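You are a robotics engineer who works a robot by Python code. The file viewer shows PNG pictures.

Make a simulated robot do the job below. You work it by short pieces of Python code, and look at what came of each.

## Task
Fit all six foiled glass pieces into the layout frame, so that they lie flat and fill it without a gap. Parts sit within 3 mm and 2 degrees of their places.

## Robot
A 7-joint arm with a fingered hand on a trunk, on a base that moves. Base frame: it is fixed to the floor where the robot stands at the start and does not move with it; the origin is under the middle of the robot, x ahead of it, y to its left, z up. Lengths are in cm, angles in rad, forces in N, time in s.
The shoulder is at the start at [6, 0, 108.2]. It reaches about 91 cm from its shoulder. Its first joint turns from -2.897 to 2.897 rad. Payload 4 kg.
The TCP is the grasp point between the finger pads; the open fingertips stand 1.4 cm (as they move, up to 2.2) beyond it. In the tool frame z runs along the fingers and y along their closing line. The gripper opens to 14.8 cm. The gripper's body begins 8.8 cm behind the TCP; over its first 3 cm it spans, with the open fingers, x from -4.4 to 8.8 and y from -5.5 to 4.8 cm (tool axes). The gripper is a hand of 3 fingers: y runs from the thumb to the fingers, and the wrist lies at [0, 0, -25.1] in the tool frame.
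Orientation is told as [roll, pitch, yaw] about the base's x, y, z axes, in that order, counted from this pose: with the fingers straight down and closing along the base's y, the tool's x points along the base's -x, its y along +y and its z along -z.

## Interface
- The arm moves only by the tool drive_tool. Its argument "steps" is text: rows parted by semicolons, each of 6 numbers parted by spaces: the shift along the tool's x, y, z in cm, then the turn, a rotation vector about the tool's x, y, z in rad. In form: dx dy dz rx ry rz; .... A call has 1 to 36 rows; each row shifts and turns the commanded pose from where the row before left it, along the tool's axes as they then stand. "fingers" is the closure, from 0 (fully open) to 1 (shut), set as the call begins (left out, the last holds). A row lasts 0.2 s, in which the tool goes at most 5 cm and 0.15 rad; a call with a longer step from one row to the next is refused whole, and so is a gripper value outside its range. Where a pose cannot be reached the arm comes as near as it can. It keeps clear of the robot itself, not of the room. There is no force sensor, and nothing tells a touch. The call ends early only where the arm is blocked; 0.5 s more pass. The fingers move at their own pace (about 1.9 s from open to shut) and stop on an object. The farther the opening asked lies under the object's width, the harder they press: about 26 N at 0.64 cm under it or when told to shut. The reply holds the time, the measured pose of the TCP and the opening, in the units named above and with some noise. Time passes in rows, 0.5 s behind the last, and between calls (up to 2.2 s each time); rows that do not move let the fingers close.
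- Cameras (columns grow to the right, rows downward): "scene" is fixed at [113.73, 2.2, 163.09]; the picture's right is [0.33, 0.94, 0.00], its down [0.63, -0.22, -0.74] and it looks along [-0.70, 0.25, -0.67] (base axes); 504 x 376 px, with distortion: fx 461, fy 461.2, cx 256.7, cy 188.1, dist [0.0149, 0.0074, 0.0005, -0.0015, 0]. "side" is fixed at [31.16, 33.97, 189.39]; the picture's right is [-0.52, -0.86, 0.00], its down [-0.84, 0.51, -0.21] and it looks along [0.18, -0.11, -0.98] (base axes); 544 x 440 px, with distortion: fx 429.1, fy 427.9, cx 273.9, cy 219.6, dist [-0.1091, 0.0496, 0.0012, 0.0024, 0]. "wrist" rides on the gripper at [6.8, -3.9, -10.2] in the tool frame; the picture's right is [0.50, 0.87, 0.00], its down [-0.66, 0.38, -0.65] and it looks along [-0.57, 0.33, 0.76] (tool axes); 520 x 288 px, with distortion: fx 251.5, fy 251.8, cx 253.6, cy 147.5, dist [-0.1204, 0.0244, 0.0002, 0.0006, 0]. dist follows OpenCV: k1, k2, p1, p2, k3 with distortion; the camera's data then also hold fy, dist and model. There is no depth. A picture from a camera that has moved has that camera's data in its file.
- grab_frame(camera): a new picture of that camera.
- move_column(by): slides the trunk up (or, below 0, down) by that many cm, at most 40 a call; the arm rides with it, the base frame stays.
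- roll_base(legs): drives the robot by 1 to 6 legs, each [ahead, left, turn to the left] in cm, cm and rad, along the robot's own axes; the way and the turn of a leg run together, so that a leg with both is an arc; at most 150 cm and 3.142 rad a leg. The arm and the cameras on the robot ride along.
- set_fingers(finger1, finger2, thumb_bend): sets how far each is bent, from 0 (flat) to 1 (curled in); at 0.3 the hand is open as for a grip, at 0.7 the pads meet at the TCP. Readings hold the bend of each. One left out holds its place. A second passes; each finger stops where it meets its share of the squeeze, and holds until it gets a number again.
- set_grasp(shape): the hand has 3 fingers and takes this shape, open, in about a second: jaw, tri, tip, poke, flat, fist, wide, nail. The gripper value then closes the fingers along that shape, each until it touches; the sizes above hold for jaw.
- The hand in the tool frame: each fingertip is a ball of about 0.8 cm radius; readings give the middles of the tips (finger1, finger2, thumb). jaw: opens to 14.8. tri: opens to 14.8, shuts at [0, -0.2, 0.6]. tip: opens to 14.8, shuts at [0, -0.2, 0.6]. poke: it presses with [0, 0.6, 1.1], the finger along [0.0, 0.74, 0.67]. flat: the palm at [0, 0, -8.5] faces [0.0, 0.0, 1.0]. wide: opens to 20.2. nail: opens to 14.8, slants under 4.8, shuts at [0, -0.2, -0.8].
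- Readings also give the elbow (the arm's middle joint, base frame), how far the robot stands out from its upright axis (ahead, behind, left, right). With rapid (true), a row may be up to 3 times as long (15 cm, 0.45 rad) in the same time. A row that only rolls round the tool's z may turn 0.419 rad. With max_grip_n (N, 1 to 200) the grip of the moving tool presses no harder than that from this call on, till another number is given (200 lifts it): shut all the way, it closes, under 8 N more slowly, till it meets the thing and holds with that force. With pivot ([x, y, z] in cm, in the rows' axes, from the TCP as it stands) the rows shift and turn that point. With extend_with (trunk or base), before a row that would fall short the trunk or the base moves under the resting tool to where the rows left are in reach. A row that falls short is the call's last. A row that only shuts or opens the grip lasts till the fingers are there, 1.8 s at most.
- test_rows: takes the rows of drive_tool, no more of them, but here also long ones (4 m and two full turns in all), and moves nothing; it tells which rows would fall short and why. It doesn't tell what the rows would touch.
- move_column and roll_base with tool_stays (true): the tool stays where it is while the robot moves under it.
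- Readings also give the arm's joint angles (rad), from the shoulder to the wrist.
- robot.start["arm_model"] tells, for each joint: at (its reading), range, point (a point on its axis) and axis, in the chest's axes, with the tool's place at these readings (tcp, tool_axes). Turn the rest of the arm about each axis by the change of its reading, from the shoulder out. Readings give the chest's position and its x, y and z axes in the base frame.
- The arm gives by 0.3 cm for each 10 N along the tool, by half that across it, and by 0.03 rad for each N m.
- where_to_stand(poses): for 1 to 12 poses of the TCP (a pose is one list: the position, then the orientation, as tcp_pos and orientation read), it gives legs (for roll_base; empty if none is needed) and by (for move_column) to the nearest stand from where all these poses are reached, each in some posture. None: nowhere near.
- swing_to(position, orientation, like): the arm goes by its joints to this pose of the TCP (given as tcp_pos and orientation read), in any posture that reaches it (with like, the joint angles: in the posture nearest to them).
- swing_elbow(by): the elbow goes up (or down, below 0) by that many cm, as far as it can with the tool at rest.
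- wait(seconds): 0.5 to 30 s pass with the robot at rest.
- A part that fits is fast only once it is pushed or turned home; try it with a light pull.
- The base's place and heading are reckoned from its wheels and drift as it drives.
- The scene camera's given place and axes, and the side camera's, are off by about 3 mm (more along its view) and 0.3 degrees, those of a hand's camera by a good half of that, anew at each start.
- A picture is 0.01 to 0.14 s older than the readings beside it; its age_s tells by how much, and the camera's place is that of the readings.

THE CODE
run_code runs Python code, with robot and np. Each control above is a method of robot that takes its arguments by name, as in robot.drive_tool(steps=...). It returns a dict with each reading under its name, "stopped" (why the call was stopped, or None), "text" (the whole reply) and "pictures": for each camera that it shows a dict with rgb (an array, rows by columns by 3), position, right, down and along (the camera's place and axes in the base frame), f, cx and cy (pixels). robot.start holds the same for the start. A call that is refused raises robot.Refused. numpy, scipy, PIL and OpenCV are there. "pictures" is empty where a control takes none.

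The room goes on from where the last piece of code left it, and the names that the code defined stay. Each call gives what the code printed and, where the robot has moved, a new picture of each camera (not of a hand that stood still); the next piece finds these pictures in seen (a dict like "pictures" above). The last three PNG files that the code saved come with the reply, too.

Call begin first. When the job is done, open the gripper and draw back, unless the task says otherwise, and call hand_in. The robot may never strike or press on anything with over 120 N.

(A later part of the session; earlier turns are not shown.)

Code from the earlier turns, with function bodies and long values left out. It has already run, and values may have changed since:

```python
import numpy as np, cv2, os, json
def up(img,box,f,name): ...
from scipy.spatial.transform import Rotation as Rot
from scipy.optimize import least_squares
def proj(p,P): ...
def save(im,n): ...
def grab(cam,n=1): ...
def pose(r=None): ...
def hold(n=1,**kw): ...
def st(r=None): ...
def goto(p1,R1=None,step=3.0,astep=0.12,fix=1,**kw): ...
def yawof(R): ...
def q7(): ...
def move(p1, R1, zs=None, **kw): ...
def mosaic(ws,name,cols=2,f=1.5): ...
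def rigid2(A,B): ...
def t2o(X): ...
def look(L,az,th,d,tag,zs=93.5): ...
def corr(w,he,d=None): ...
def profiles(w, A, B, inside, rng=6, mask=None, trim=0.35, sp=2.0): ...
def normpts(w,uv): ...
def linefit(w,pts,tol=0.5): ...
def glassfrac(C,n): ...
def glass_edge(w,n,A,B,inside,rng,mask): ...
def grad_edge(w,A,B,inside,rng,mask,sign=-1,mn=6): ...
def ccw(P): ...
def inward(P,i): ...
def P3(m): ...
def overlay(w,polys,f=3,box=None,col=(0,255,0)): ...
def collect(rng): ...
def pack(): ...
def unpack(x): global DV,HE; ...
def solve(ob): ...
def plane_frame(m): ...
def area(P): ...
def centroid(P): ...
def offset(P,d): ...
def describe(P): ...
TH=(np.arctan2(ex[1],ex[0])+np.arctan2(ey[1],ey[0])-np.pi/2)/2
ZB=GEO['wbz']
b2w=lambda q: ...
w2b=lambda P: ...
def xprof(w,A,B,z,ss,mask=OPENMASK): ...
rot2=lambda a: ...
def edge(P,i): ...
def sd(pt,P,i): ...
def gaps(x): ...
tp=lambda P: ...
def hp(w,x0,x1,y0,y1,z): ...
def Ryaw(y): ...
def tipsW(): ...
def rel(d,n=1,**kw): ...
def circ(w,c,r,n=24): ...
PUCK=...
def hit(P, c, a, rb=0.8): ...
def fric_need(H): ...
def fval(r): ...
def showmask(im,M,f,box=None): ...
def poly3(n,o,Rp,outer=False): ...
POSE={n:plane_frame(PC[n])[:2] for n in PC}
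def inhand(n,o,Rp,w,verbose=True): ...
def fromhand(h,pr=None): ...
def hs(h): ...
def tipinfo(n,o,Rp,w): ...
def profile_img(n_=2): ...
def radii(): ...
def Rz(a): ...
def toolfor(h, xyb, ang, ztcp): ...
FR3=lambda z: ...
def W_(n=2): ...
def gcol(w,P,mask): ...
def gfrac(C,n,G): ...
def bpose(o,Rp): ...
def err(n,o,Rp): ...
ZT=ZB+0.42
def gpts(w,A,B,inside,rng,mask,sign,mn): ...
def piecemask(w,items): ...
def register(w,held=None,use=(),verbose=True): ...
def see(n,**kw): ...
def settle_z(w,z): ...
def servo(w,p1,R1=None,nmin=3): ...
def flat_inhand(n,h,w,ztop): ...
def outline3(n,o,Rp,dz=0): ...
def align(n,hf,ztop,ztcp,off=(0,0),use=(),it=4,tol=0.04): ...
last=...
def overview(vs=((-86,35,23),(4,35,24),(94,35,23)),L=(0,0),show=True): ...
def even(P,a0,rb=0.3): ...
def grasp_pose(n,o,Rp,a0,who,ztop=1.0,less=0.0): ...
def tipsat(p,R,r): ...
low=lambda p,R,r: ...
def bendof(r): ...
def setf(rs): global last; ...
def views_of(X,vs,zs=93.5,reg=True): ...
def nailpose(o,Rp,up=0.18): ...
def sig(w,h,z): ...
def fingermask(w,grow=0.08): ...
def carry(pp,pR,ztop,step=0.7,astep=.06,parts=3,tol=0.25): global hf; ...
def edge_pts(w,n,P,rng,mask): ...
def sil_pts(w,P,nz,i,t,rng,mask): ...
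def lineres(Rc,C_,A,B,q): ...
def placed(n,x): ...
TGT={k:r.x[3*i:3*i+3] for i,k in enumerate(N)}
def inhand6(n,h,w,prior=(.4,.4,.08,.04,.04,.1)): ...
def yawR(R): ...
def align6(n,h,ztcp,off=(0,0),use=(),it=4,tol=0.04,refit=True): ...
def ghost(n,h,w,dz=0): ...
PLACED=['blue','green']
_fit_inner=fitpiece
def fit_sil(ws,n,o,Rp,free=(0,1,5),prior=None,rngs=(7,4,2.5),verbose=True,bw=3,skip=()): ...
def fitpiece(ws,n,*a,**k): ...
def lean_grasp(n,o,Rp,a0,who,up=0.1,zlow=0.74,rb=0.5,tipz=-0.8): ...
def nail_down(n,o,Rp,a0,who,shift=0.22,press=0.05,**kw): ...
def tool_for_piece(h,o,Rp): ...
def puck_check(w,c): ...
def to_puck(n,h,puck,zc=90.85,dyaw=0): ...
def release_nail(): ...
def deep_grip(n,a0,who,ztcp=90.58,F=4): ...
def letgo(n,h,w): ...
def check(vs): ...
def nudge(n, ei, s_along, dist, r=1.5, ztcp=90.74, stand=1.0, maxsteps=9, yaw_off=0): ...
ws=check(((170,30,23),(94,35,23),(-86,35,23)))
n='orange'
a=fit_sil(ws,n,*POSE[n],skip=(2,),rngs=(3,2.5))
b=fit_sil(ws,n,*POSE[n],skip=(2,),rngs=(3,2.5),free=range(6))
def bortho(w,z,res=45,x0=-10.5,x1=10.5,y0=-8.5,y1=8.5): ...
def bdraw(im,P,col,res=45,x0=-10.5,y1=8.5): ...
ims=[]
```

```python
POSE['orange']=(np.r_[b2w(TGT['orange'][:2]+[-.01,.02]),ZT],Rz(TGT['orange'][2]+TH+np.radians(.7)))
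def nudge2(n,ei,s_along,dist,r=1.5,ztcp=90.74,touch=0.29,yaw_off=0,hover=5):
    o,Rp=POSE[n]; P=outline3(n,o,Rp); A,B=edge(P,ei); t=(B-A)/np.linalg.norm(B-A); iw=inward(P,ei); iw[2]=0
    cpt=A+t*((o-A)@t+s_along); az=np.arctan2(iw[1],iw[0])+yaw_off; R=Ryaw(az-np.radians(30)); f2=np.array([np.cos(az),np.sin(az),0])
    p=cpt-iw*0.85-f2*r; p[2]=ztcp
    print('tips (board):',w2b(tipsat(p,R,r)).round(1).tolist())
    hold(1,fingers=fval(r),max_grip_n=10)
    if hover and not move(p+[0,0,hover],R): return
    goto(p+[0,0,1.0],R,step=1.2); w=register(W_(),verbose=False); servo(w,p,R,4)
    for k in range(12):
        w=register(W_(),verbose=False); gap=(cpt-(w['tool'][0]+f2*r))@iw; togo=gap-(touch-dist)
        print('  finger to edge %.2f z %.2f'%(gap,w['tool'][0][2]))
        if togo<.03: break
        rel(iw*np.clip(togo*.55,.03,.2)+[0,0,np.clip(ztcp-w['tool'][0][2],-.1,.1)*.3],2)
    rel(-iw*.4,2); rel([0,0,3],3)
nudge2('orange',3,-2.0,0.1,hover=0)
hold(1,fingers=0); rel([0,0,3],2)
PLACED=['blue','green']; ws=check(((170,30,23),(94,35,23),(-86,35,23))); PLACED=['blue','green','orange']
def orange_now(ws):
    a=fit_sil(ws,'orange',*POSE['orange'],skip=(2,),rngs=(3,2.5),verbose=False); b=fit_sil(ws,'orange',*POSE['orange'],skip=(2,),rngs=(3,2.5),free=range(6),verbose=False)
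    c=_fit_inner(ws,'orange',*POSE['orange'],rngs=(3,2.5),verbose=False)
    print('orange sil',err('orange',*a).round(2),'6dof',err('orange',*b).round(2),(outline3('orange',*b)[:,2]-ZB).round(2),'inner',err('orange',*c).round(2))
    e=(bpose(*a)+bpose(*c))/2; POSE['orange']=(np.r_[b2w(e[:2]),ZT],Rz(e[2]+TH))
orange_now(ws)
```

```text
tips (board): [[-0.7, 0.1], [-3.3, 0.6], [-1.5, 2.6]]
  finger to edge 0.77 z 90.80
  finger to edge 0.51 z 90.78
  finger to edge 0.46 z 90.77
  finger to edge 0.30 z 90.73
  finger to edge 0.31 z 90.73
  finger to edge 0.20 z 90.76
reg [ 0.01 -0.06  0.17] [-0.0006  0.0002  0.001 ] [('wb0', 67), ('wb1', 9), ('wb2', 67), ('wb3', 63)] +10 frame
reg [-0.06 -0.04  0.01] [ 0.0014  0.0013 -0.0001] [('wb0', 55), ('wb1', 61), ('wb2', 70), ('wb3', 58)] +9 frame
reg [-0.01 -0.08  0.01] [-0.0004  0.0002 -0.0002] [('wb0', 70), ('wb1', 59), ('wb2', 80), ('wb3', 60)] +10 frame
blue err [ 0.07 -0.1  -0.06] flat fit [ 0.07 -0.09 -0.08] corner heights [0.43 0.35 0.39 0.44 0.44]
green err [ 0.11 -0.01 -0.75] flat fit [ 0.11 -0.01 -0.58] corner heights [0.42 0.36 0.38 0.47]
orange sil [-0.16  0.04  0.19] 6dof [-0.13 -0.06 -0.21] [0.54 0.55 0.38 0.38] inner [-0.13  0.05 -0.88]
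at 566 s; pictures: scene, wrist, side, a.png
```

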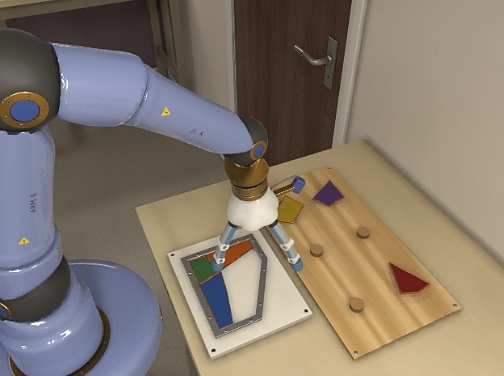

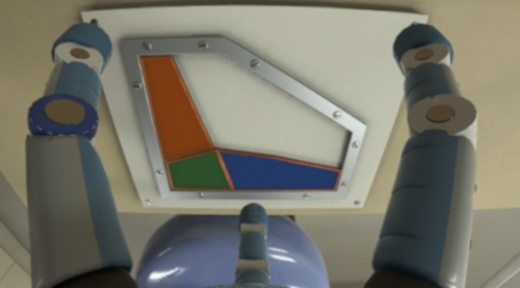

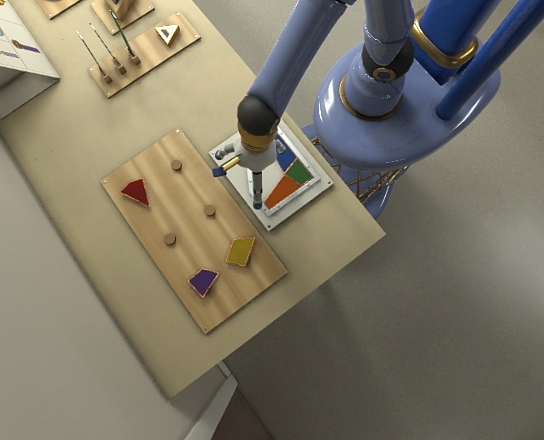

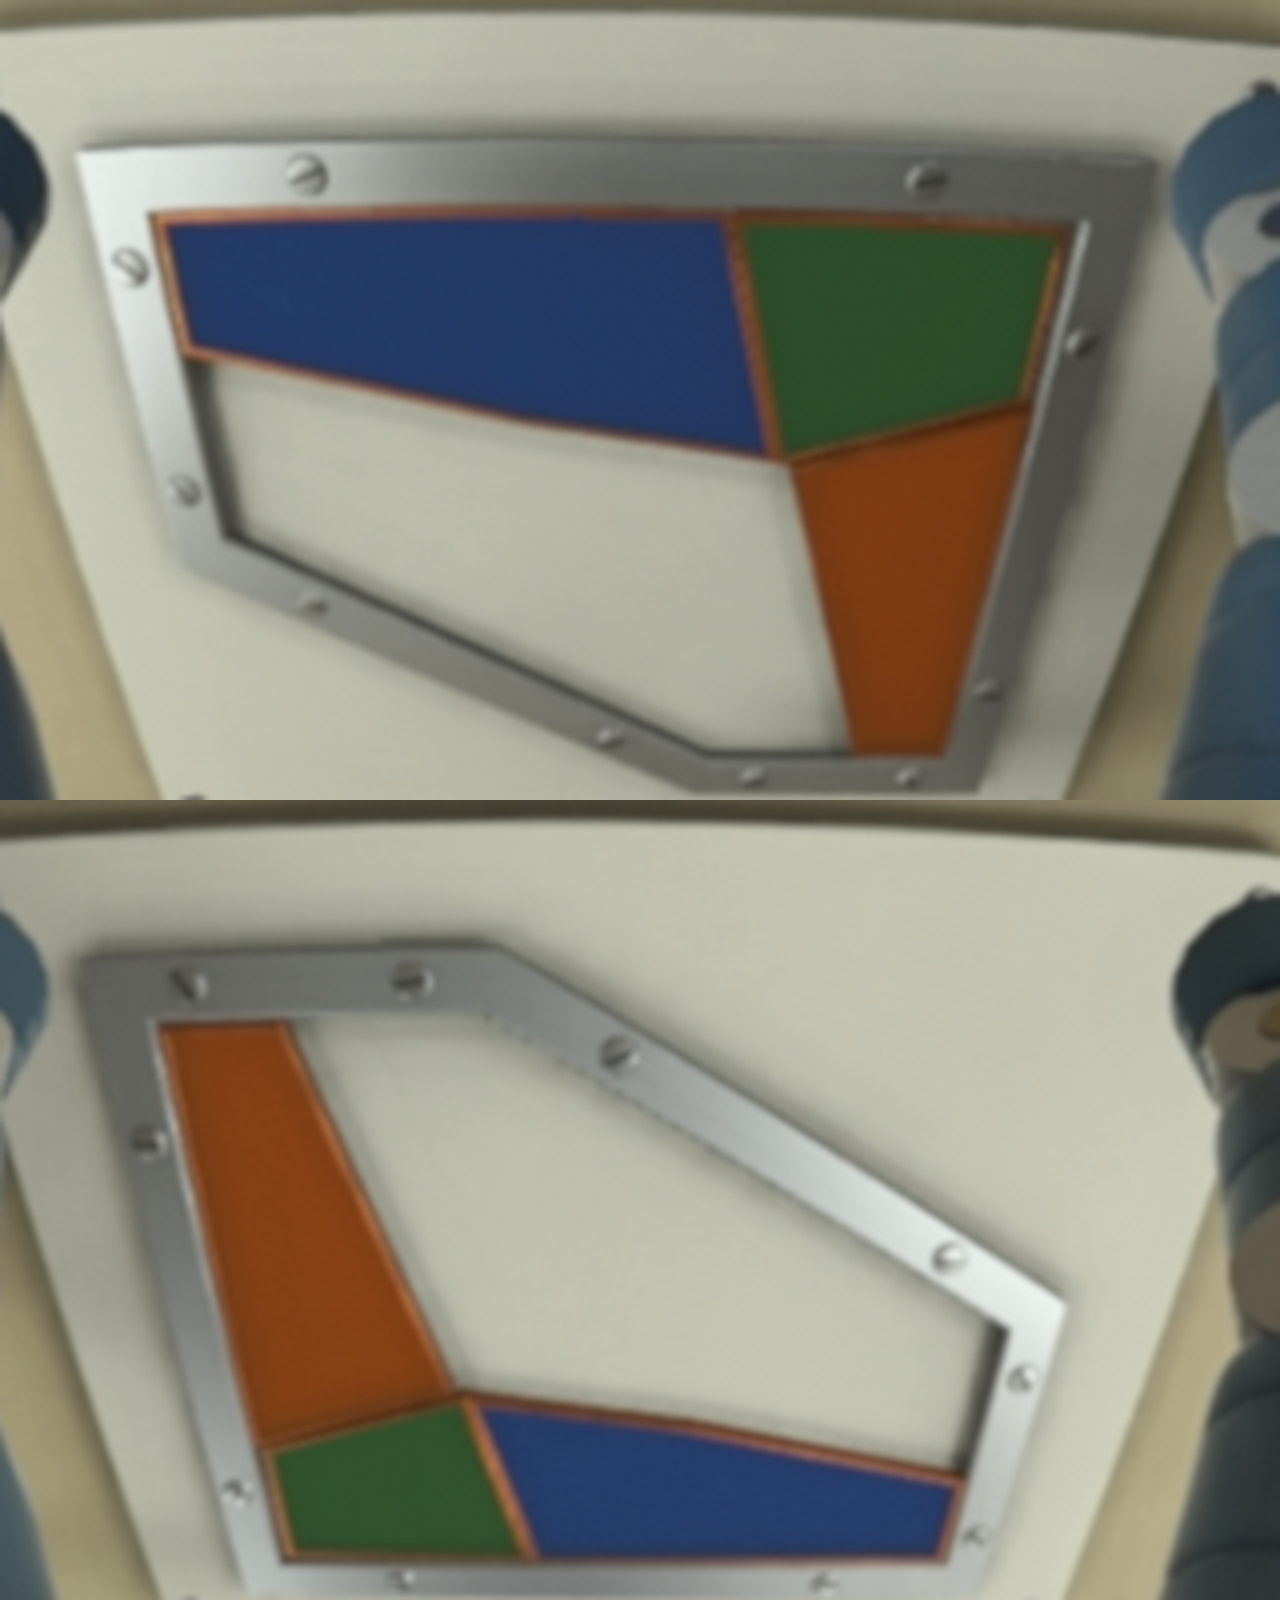

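```python
PUCK['purple']=(46.95,45.0)
print(last['joint angles'])
def fix_posture():
    global last
    j=last['joint angles']
    if abs(j[2])>0.9:
        p,R=pose(); goto([63,22,108],Ryaw(yawof(R)),step=3,fix=0); y=last['orientation'][2]
        last=robot.swing_to(position=[63,22,108],orientation=[0,0,y],like=[0,0.1,0,1.9,0,1.2,float(np.clip(-y-0.05,-2.8,2.8))]); print('posture',last['joint angles'])
fix_posture()
def jaw_lean(n,a0,who,F=3.5,shift=0.4):
    o,Rp=POSE[n]; kw=dict(up=-0.12,zlow=0.83,rb=0.5,tipz=0.6)
    gp,gR,r0=lean_grasp(n,o,Rp,a0,who,**kw)
    hold(1,fingers=fval(r0+.55),max_grip_n=10)
    if not move(gp+[0,0,7],gR): return
    goto(gp-gR[:,2]*2.2,gR,step=1.2); st()
    og,Rg,w=nail_down(n,o,Rp,a0,who,shift=shift,press=0.05,**kw); ws=[w]
    hold(10,fingers=1.0,max_grip_n=F); hold(2); w=W_(); ws.append(w); og,Rg=fitpiece([w],n,og,Rg,free=(0,1,5)); print(radii(),tipinfo(n,og,Rg,w))
    h=(w['tool'][1].T@(og-w['tool'][0]),w['tool'][1].T@Rg); h=inhand6(n,h,w); print(hs(h))
    rel([0,0,0.5],3); st(); w=W_(); ws.append(w); h2=inhand6(n,h,w); print(radii(),hs(h2))
    mosaic([x['rgb'][30:230,120:380] for x in ws]+[overlay(w,[poly3(n,*fromhand(h2,w['tool']))],1,(120,30,380,230))],'a.png',2,3)
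    return h2
n='purple'; h=jaw_lean(n,2,'thumb')
```

```text
[-2.271, -0.215, -2.173, 2.183, -0.281, 0.752, 2.361]
posture [-0.173, 0.073, -0.171, 1.873, 0.01, 1.194, 2.089]
  a 2 ups [ 0.35 -0.12 -0.12] z [0.83 1.99 1.29] puck [4.7 2.3 3.1] hand tilt 12.2 r0 3.16 [(1, 1.6, -7), (2, 1.8, 21), (3, 1.9, 34)] [-0.2  0.2]
t 581.9 pos [49.01, 44.35, 93.03] ori [0.163, -0.125, 1.591] w 5.85 bend [0.54, 0.54, 0.54] tips [[3.19, 1.77, 0.44], [-3.24, 1.78, 0.56], [-0.03, -3.61, 0.6]] stop None
purple fit [ 0.003 -0.048  0.515] chi2 7.2 pts [[(0, 47), (1, 24), (2, 52), (3, 66)]]
  a 2 ups [ 0.35 -0.12 -0.12] z [0.83 1.99 1.29] puck [4.7 2.3 3.1] hand tilt 12.2 r0 3.16 [(1, 1.6, -7), (2, 1.8, 21), (3, 1.9, 34)] [-0.2  0.2]
purple fit [0.048 0.005 0.5  ] chi2 12.8 pts [[(0, 52), (1, 19), (2, 46), (3, 71)]]
  a 2 ups [ 0.35 -0.12 -0.12] z [0.83 1.99 1.29] puck [4.8 2.3 3.1] hand tilt 12.2 r0 3.16 [(1, 1.6, -7), (2, 1.8, 21), (3, 1.9, 34)] [-0.2  0.2]
above by [ 0.06  0.02 -0.62] e3 out 1.33 up 0.55 | e2 out 1.04 up 0.43 | e1 out 0.46 up 0.92
purple fit [ 0.006 -0.075 -0.03  -0.355] chi2 31.1 pts [[(0, 54), (1, 21), (2, 40), (3, 72)]]
e3 out 1.15 up 0.09 | e2 out 1.03 up -0.06 | e1 out 0.59 up 0.44 z [1.55 2.26 0.9 ] [1.59 2.3  0.94]
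t 584.0 pos [48.25, 44.49, 90.98] ori [0.17, -0.129, 1.583] w 5.79 bend [0.54, 0.54, 0.54] tips [[3.19, 1.77, 0.44], [-3.24, 1.78, 0.56], [-0.03, -3.61, 0.6]] stop None
purple fit [ 0.103 -0.471  0.072  0.018] chi2 16.8 pts [[(0, 54), (3, 16)]]
[2.05 2.07 2.22] e3 out -0.27 up -0.19 | e2 out 0.18 up -0.18 | e1 out -0.77 up 0.20
in hand: [ 0.74 -0.64  0.51] tilt/turn [90.8  7.8  0.2]
t 588.5 pos [48.26, 44.47, 91.29] ori [0.172, -0.127, 1.583] w 2.14 bend [0.63, 0.64, 0.64] tips [[1.74, 1.01, 0.59], [-1.72, 1.01, 0.6], [0.03, -1.94, 0.57]] stop None
[2.01 1.99 1.94] in hand: [ 0.68 -0.54  0.53] tilt/turn [96.9  9.  -0.5]
at 588 s; pictures: scene, wrist, side, a.png
```

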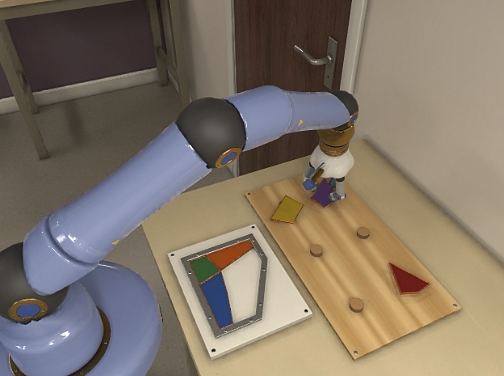

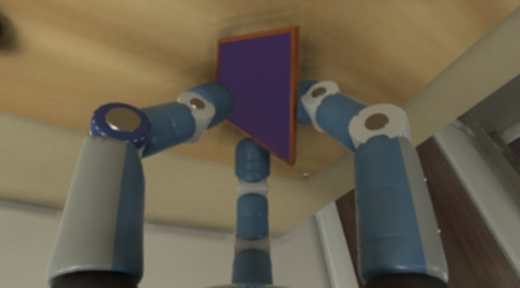

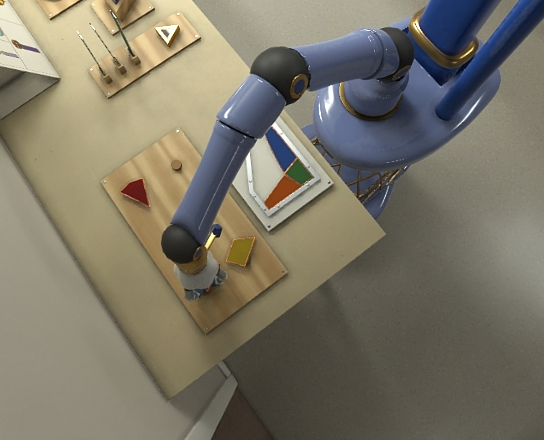

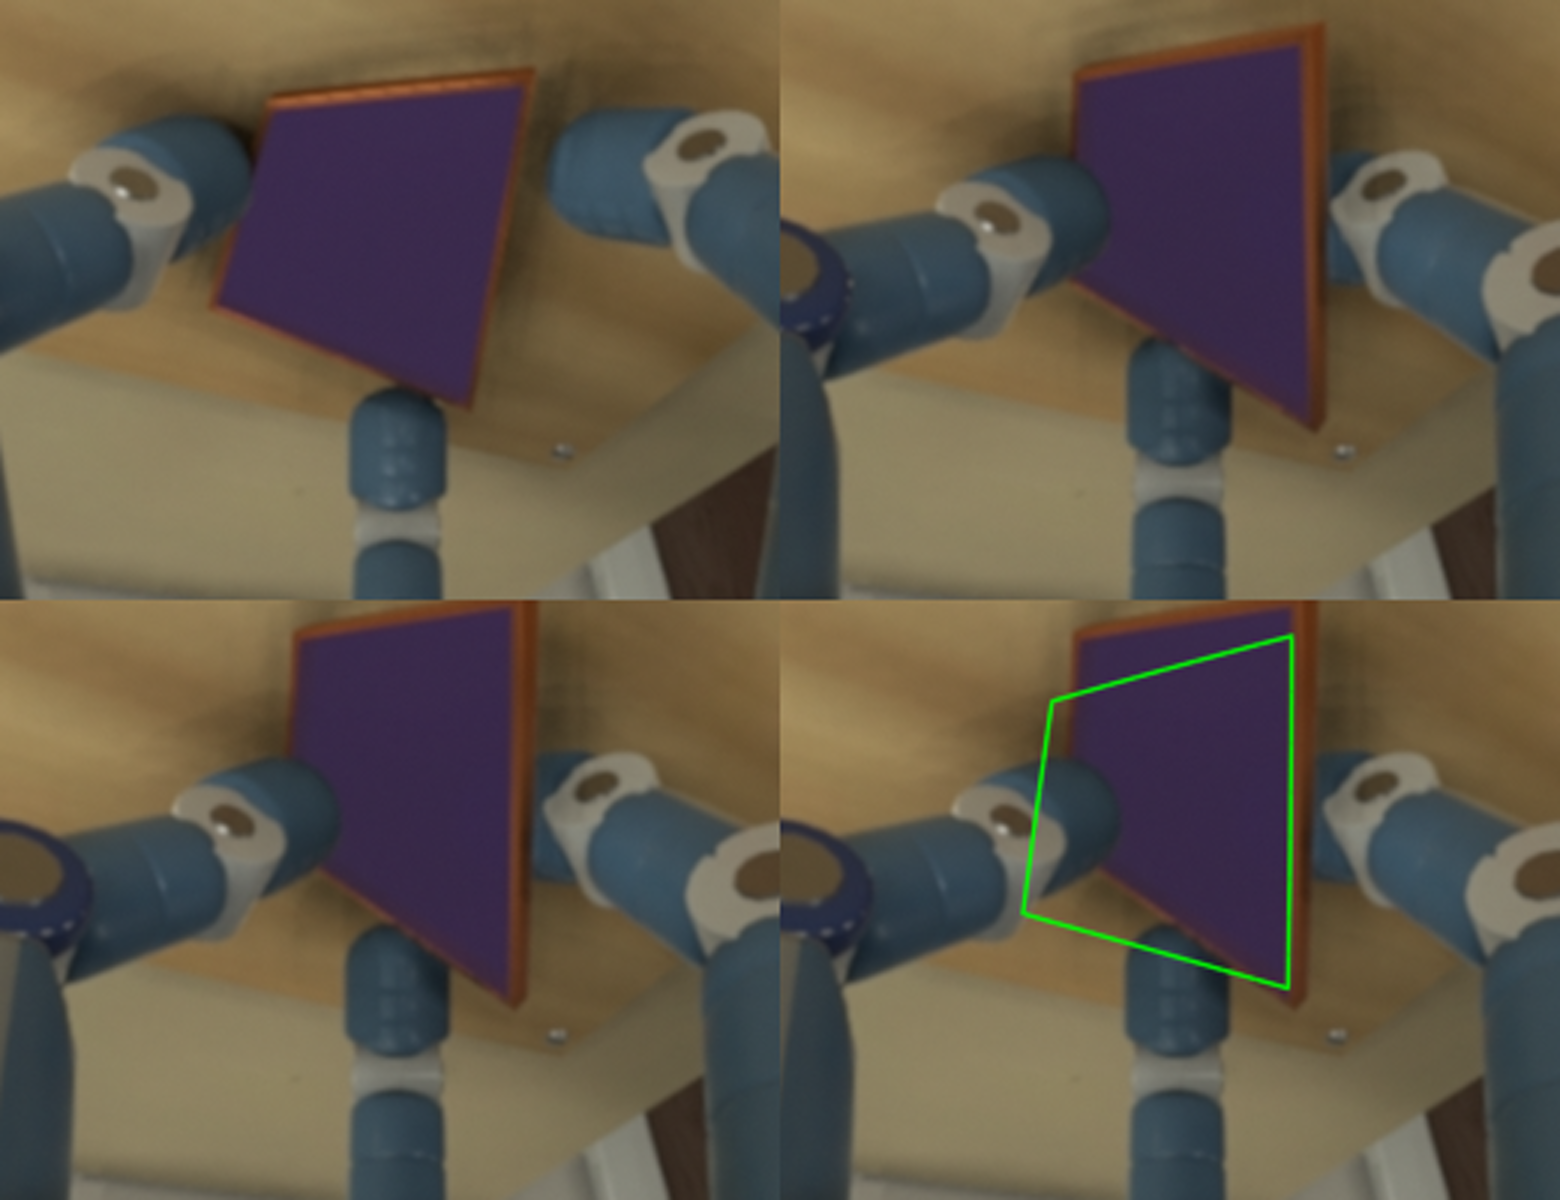

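```python
w=W_(3); o,Rp=POSE[n]
uv=np.array([[290.5,31.5],[220,43.5],[218,118],[289,162]])
def resp(x):
    P=poly3(n,o+x[:3],Rot.from_rotvec(x[3:]).as_matrix()@Rp); r=(proj(w,P)-uv)*np.array([1,1,.3,1])[:,None]; return r.ravel()
x=least_squares(resp,[0,0,1,0.2,0.4,0]).x; o2,R2=o+x[:3],Rot.from_rotvec(x[3:]).as_matrix()@Rp
o2,R2=fitpiece([w],n,o2,R2,free=range(6),rngs=(4,3,2.5))
print(outline3(n,o2,R2).round(2),'tilt',np.degrees(np.arccos(R2[2,2])),R2[:,2].round(2),o2.round(2)); print(tipsW().round(2),tipinfo(n,o2,R2,w))
save(overlay(w,[poly3(n,o2,R2)],4,(150,0,380,220)),'a.png')
sc=grab('scene',3); up(sc['rgb'],(285,150,365,230),10,'b.png')
```

```text
purple fit [ 0.072 -0.078  0.099 -0.037 -0.     0.01  -0.01 ] chi2 5.0 pts [[(0, 47), (1, 24), (2, 22), (3, 49)]]
[[49.84 39.05 91.48]
 [51.43 41.96 89.09]
 [49.73 46.12 89.08]
 [45.93 44.55 92.88]] tilt 42.77229021613075 [0.63 0.26 0.73] [49.06 42.98 90.76]
[[47.18 42.78 90.66]
 [47.14 46.22 91.09]
 [50.07 44.58 90.4 ]] e3 out -1.16 up -1.34 | e2 out 1.03 up -0.16 | e1 out -1.06 up 0.74
at 588 s; pictures: a.png, b.png
```

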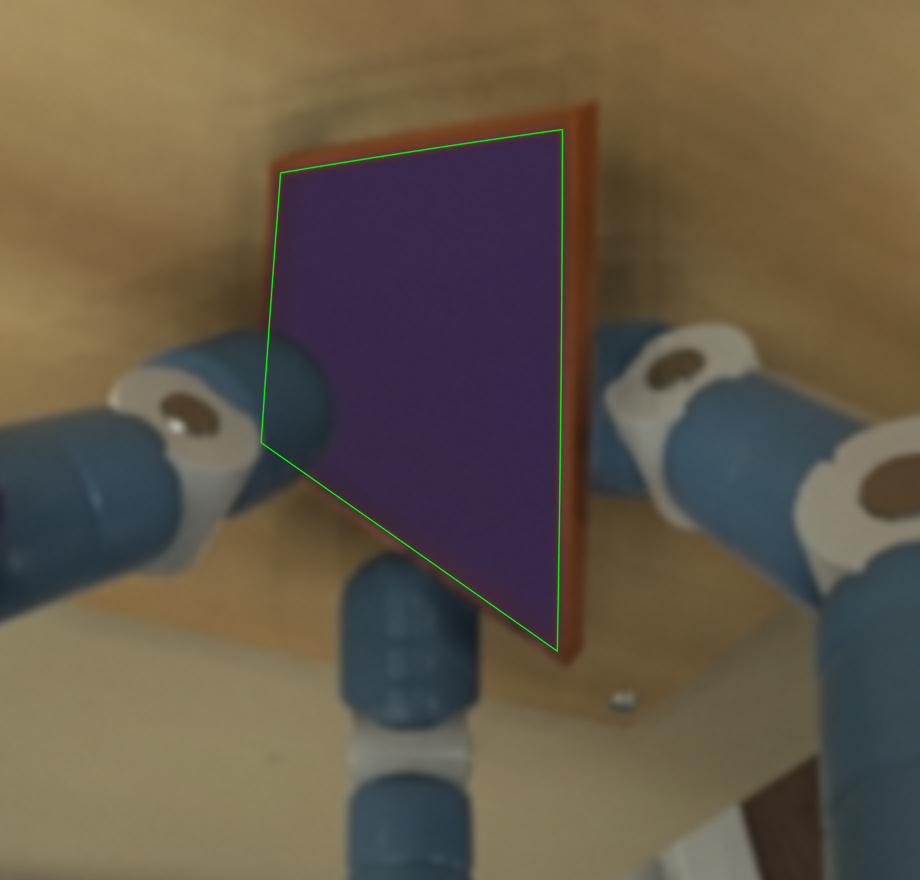

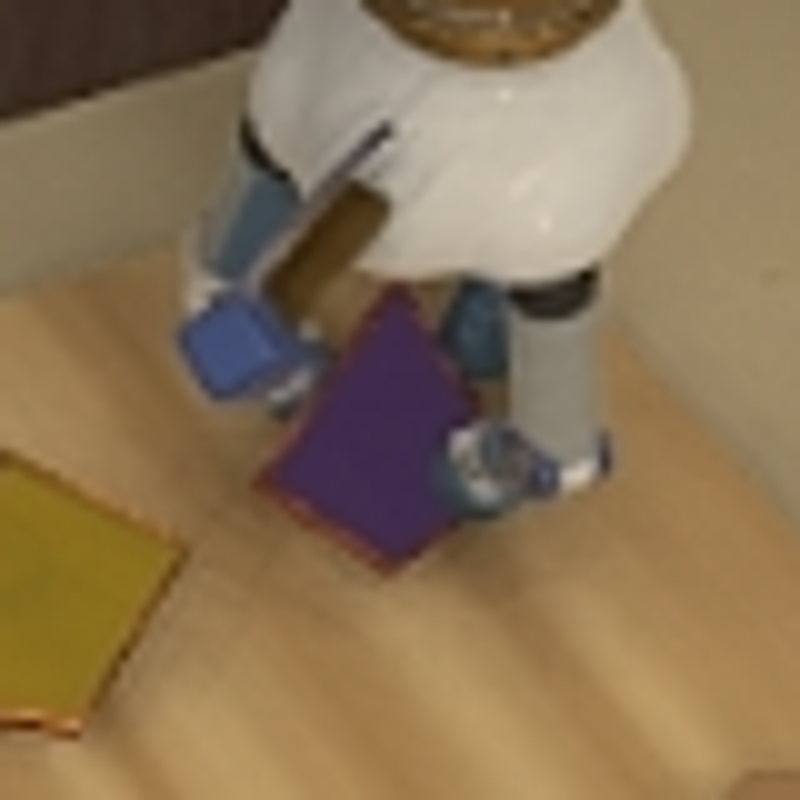

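```python
ws=[]
for r_ in (2.3,2.6,2.9,3.3,3.8,4.6):
    hold(3,fingers=fval(r_)); ws.append(W_(1)); print(radii())
mosaic([x['rgb'][10:210,130:390] for x in ws],'a.png',3,2)
```

```text
[2.29 2.35 2.39]
[2.57 2.59 2.52]
[2.96 2.9  2.9 ]
[3.38 3.3  3.29]
[3.89 3.71 3.81]
[4.56 4.53 4.63]
at 595 s; pictures: scene, wrist, side, a.png
```

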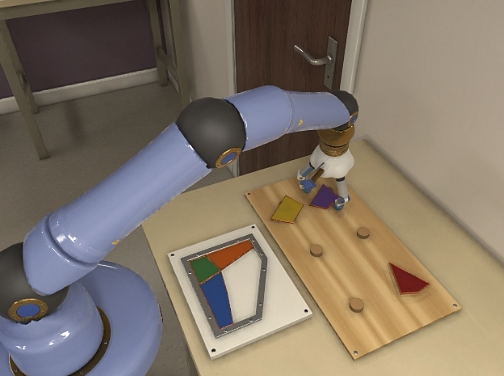

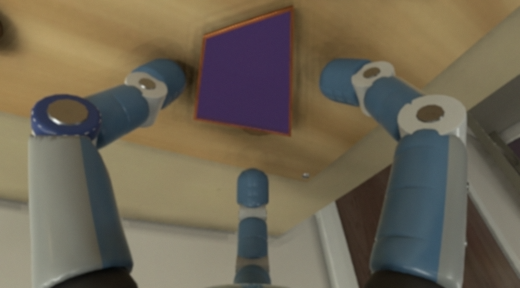

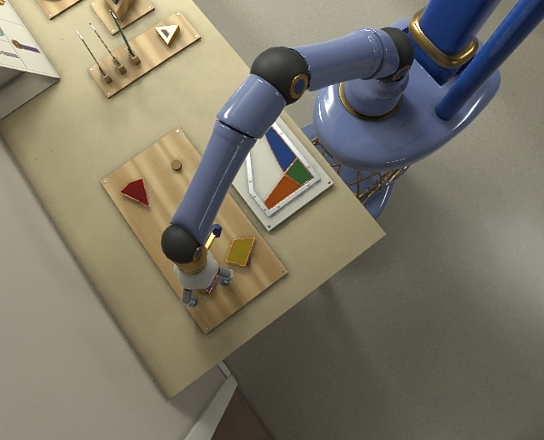

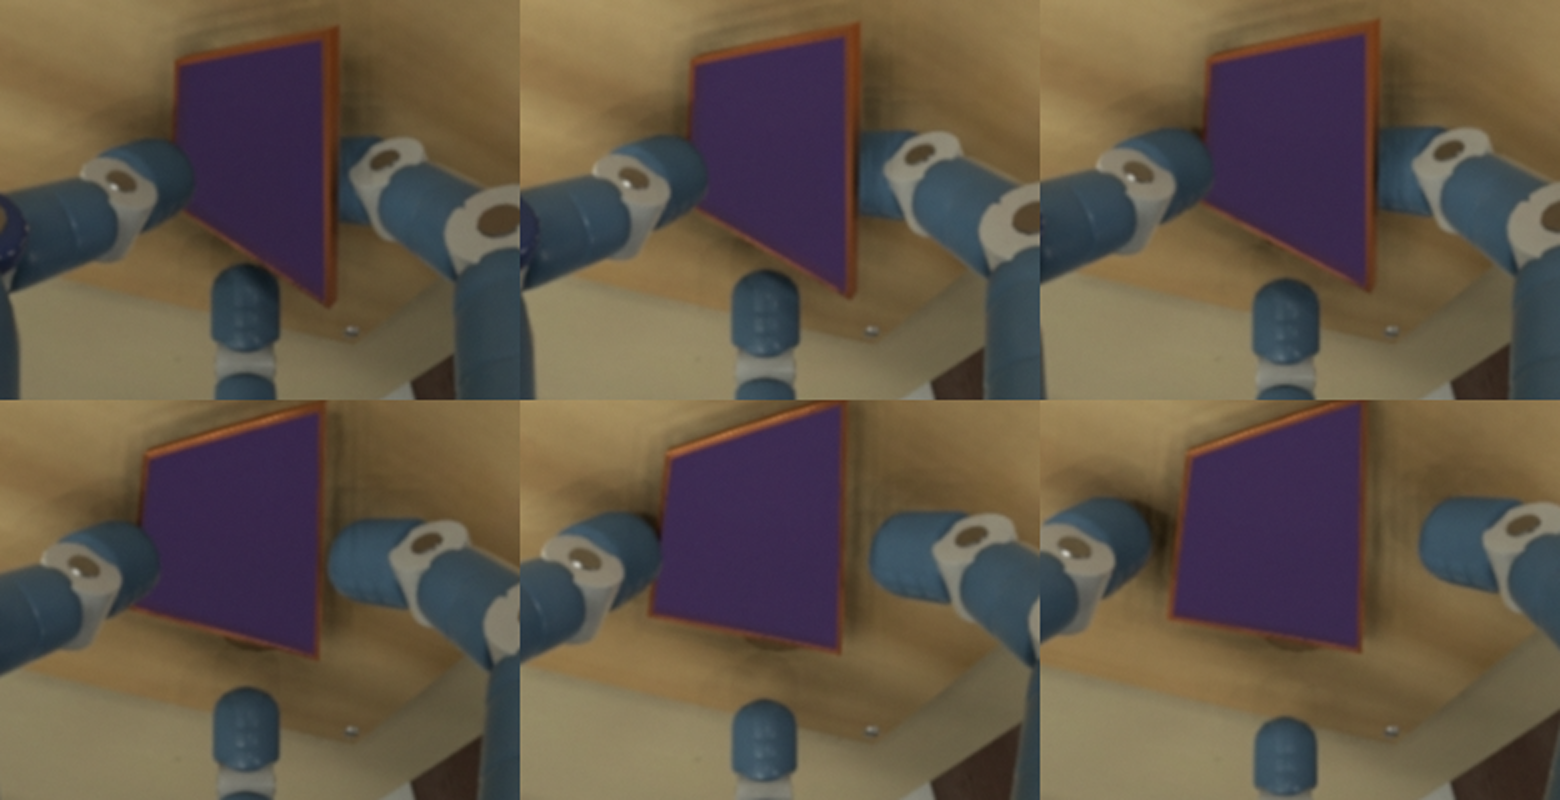

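```python
w=W_(2); uv=np.array([[288.5,11.5],[207.5,38.5],[198,117],[288,132]])
def pnp(n,w,uv,o,Rp):
    f=lambda x:(proj(w,poly3(n,o+x[:3],Rot.from_rotvec(x[3:]).as_matrix()@Rp))-uv).ravel()
    x=least_squares(f,np.zeros(6)).x; return o+x[:3],Rot.from_rotvec(x[3:]).as_matrix()@Rp
o2,R2=pnp(n,w,uv,o+[0,-1.5,0],Rz(np.radians(10))@Rp); o2,R2=fitpiece([w],n,o2,R2,free=range(6),rngs=(4,3,2.5))
rel([0,0,4],4); hold(1,fingers=0); rel([0,0,2],2)
ws=views_of(o2,[(150,30,18),(70,41,18),(-10,30,18),(-110,25,18)],reg=False)
o2,R2=fitpiece(ws,n,o2,R2,free=range(6)); POSE[n]=(o2,R2)
print(outline3(n,o2,R2).round(2),'tilt',np.degrees(np.arccos(R2[2,2])),R2[:,2].round(2),o2.round(2),np.degrees(yawR(R2)))
mosaic([overlay(x,[poly3(n,o2,R2),puck_check(x,PUCK[n])],3,(150,50,370,220)) for x in ws],'a.png',2,1)
```

```text
purple fit [ 0.139 -0.125  0.278 -0.023 -0.002 -0.001 -0.012] chi2 6.4 pts [[(0, 58), (1, 53), (2, 62), (3, 80)]]
purple fit [-0.099  0.146  0.005 -0.     0.049  0.011 -0.015] chi2 140.5 pts [[(0, 31), (1, 35), (2, 41), (3, 51)], [(0, 26), (1, 32), (2, 37), (3, 36)], [(0, 28), (1, 14), (2, 35), (3, 30)], [(0, 27), (1, 31), (2, 44), (3, 46)]]
[[49.32 39.11 89.2 ]
 [52.02 42.19 89.15]
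 [50.75 46.38 90.11]
 [45.5  44.59 90.91]] tilt 14.952530380005411 [ 0.2  -0.16  0.97] [49.19 43.12 89.9 ] 7.952105130198049
at 611 s; pictures: scene, wrist, side, a.png
```

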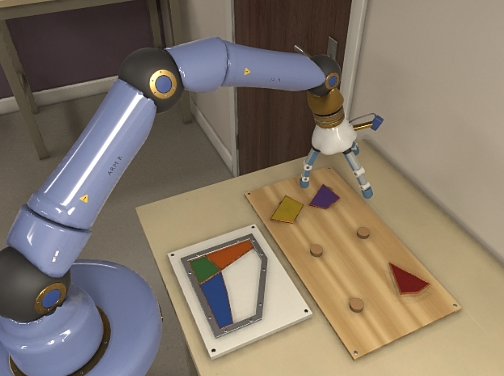

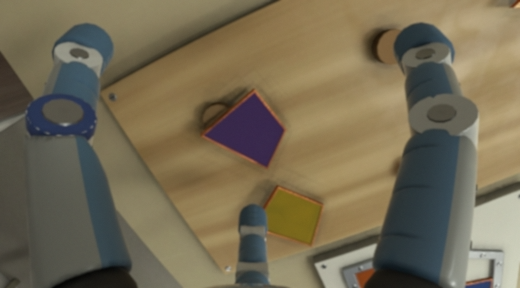

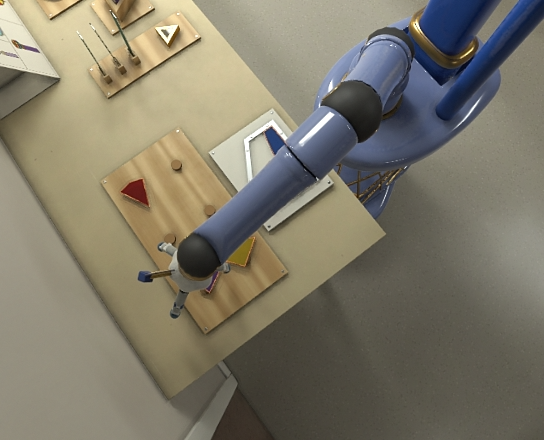

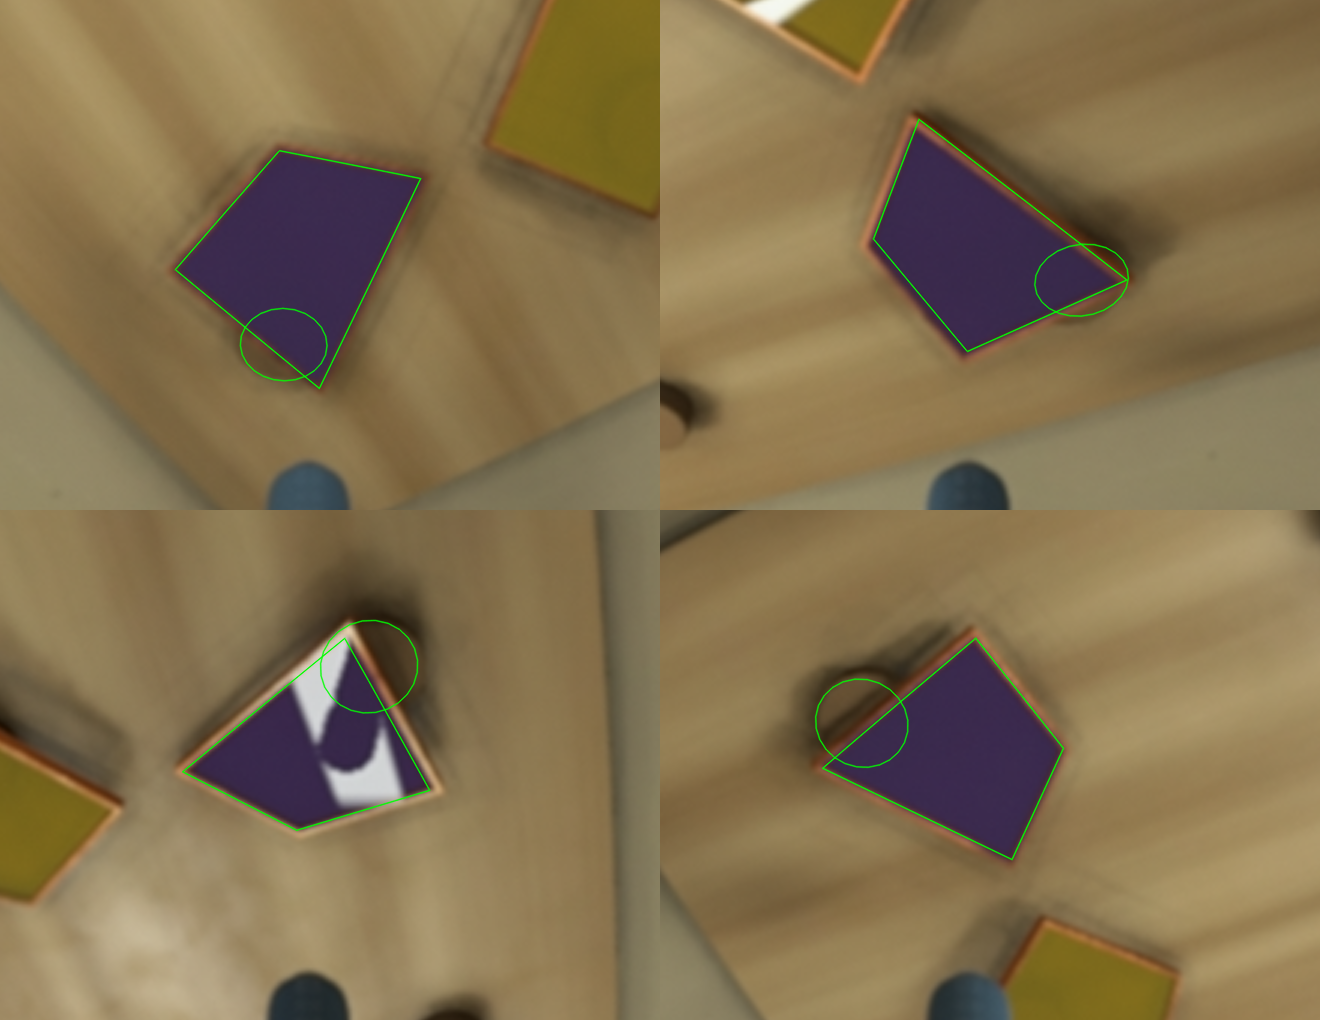

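```python
print(pose())
```

```text
(array([50.42, 46.  , 97.06]), array([[ 0.7555862 ,  0.64779191,  0.09723752],
       [ 0.60925663, -0.74950615,  0.25893415],
       [ 0.24061557, -0.13640446, -0.96098802]]))
at 611 s; pictures: none, as the robot has not moved
```

```python
w=W_(); s=grab('side',1); sc=grab('scene',1)
save(overlay(w,[outline3('purple',*POSE['purple']),outline3('yellow',*POSE['yellow'])],2),'a.png')
save(cv2.resize(s['rgb'],None,fx=2,fy=2,interpolation=cv2.INTER_CUBIC),'b.png')
save(cv2.resize(sc['rgb'],None,fx=2,fy=2,interpolation=cv2.INTER_CUBIC),'c.png')
st(); print(last['text'])
```

```text
t 611.3 pos [50.42, 46.0, 97.06] ori [-0.141, 0.243, -2.463] w 14.79 bend [0.3, 0.3, 0.3] tips [[7.1, 4.1, 0.5], [-7.06, 4.13, 0.55], [-0.04, -8.19, 0.68]] stop None
time_s: 611.3
tcp_pos: [50.42, 46.0, 97.06]
orientation: [-0.141, 0.243, -2.463]
width: 14.79
shape: jaw
bend: [0.3, 0.3, 0.3]
fingertips: [[7.1, 4.1, 0.5], [-7.06, 4.13, 0.55], [-0.04, -8.19, 0.68]]
joint angles: [-0.503, 0.829, -0.476, 1.159, 0.218, 0.988, 2.618]
elbow: [52.64, 8.01, 128.37]
joints allow a turn about the tool's z of: [0.698, -6.283]
trunk travel left (down, up): [-51.7, 7.3]
robot x, y, heading: [66.24, -21.37, 1.63]
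stands out: [76.3, 32.3, 33.7, 27.9]
chest position: [66.13, -21.45, 108.13]
chest axes: [[-0.065, 0.9979, -0.0002], [-0.9979, -0.065, -0.0001], [-0.0001, 0.0002, 1.0]]
at 611 s; pictures: a.png, b.png, c.png
```

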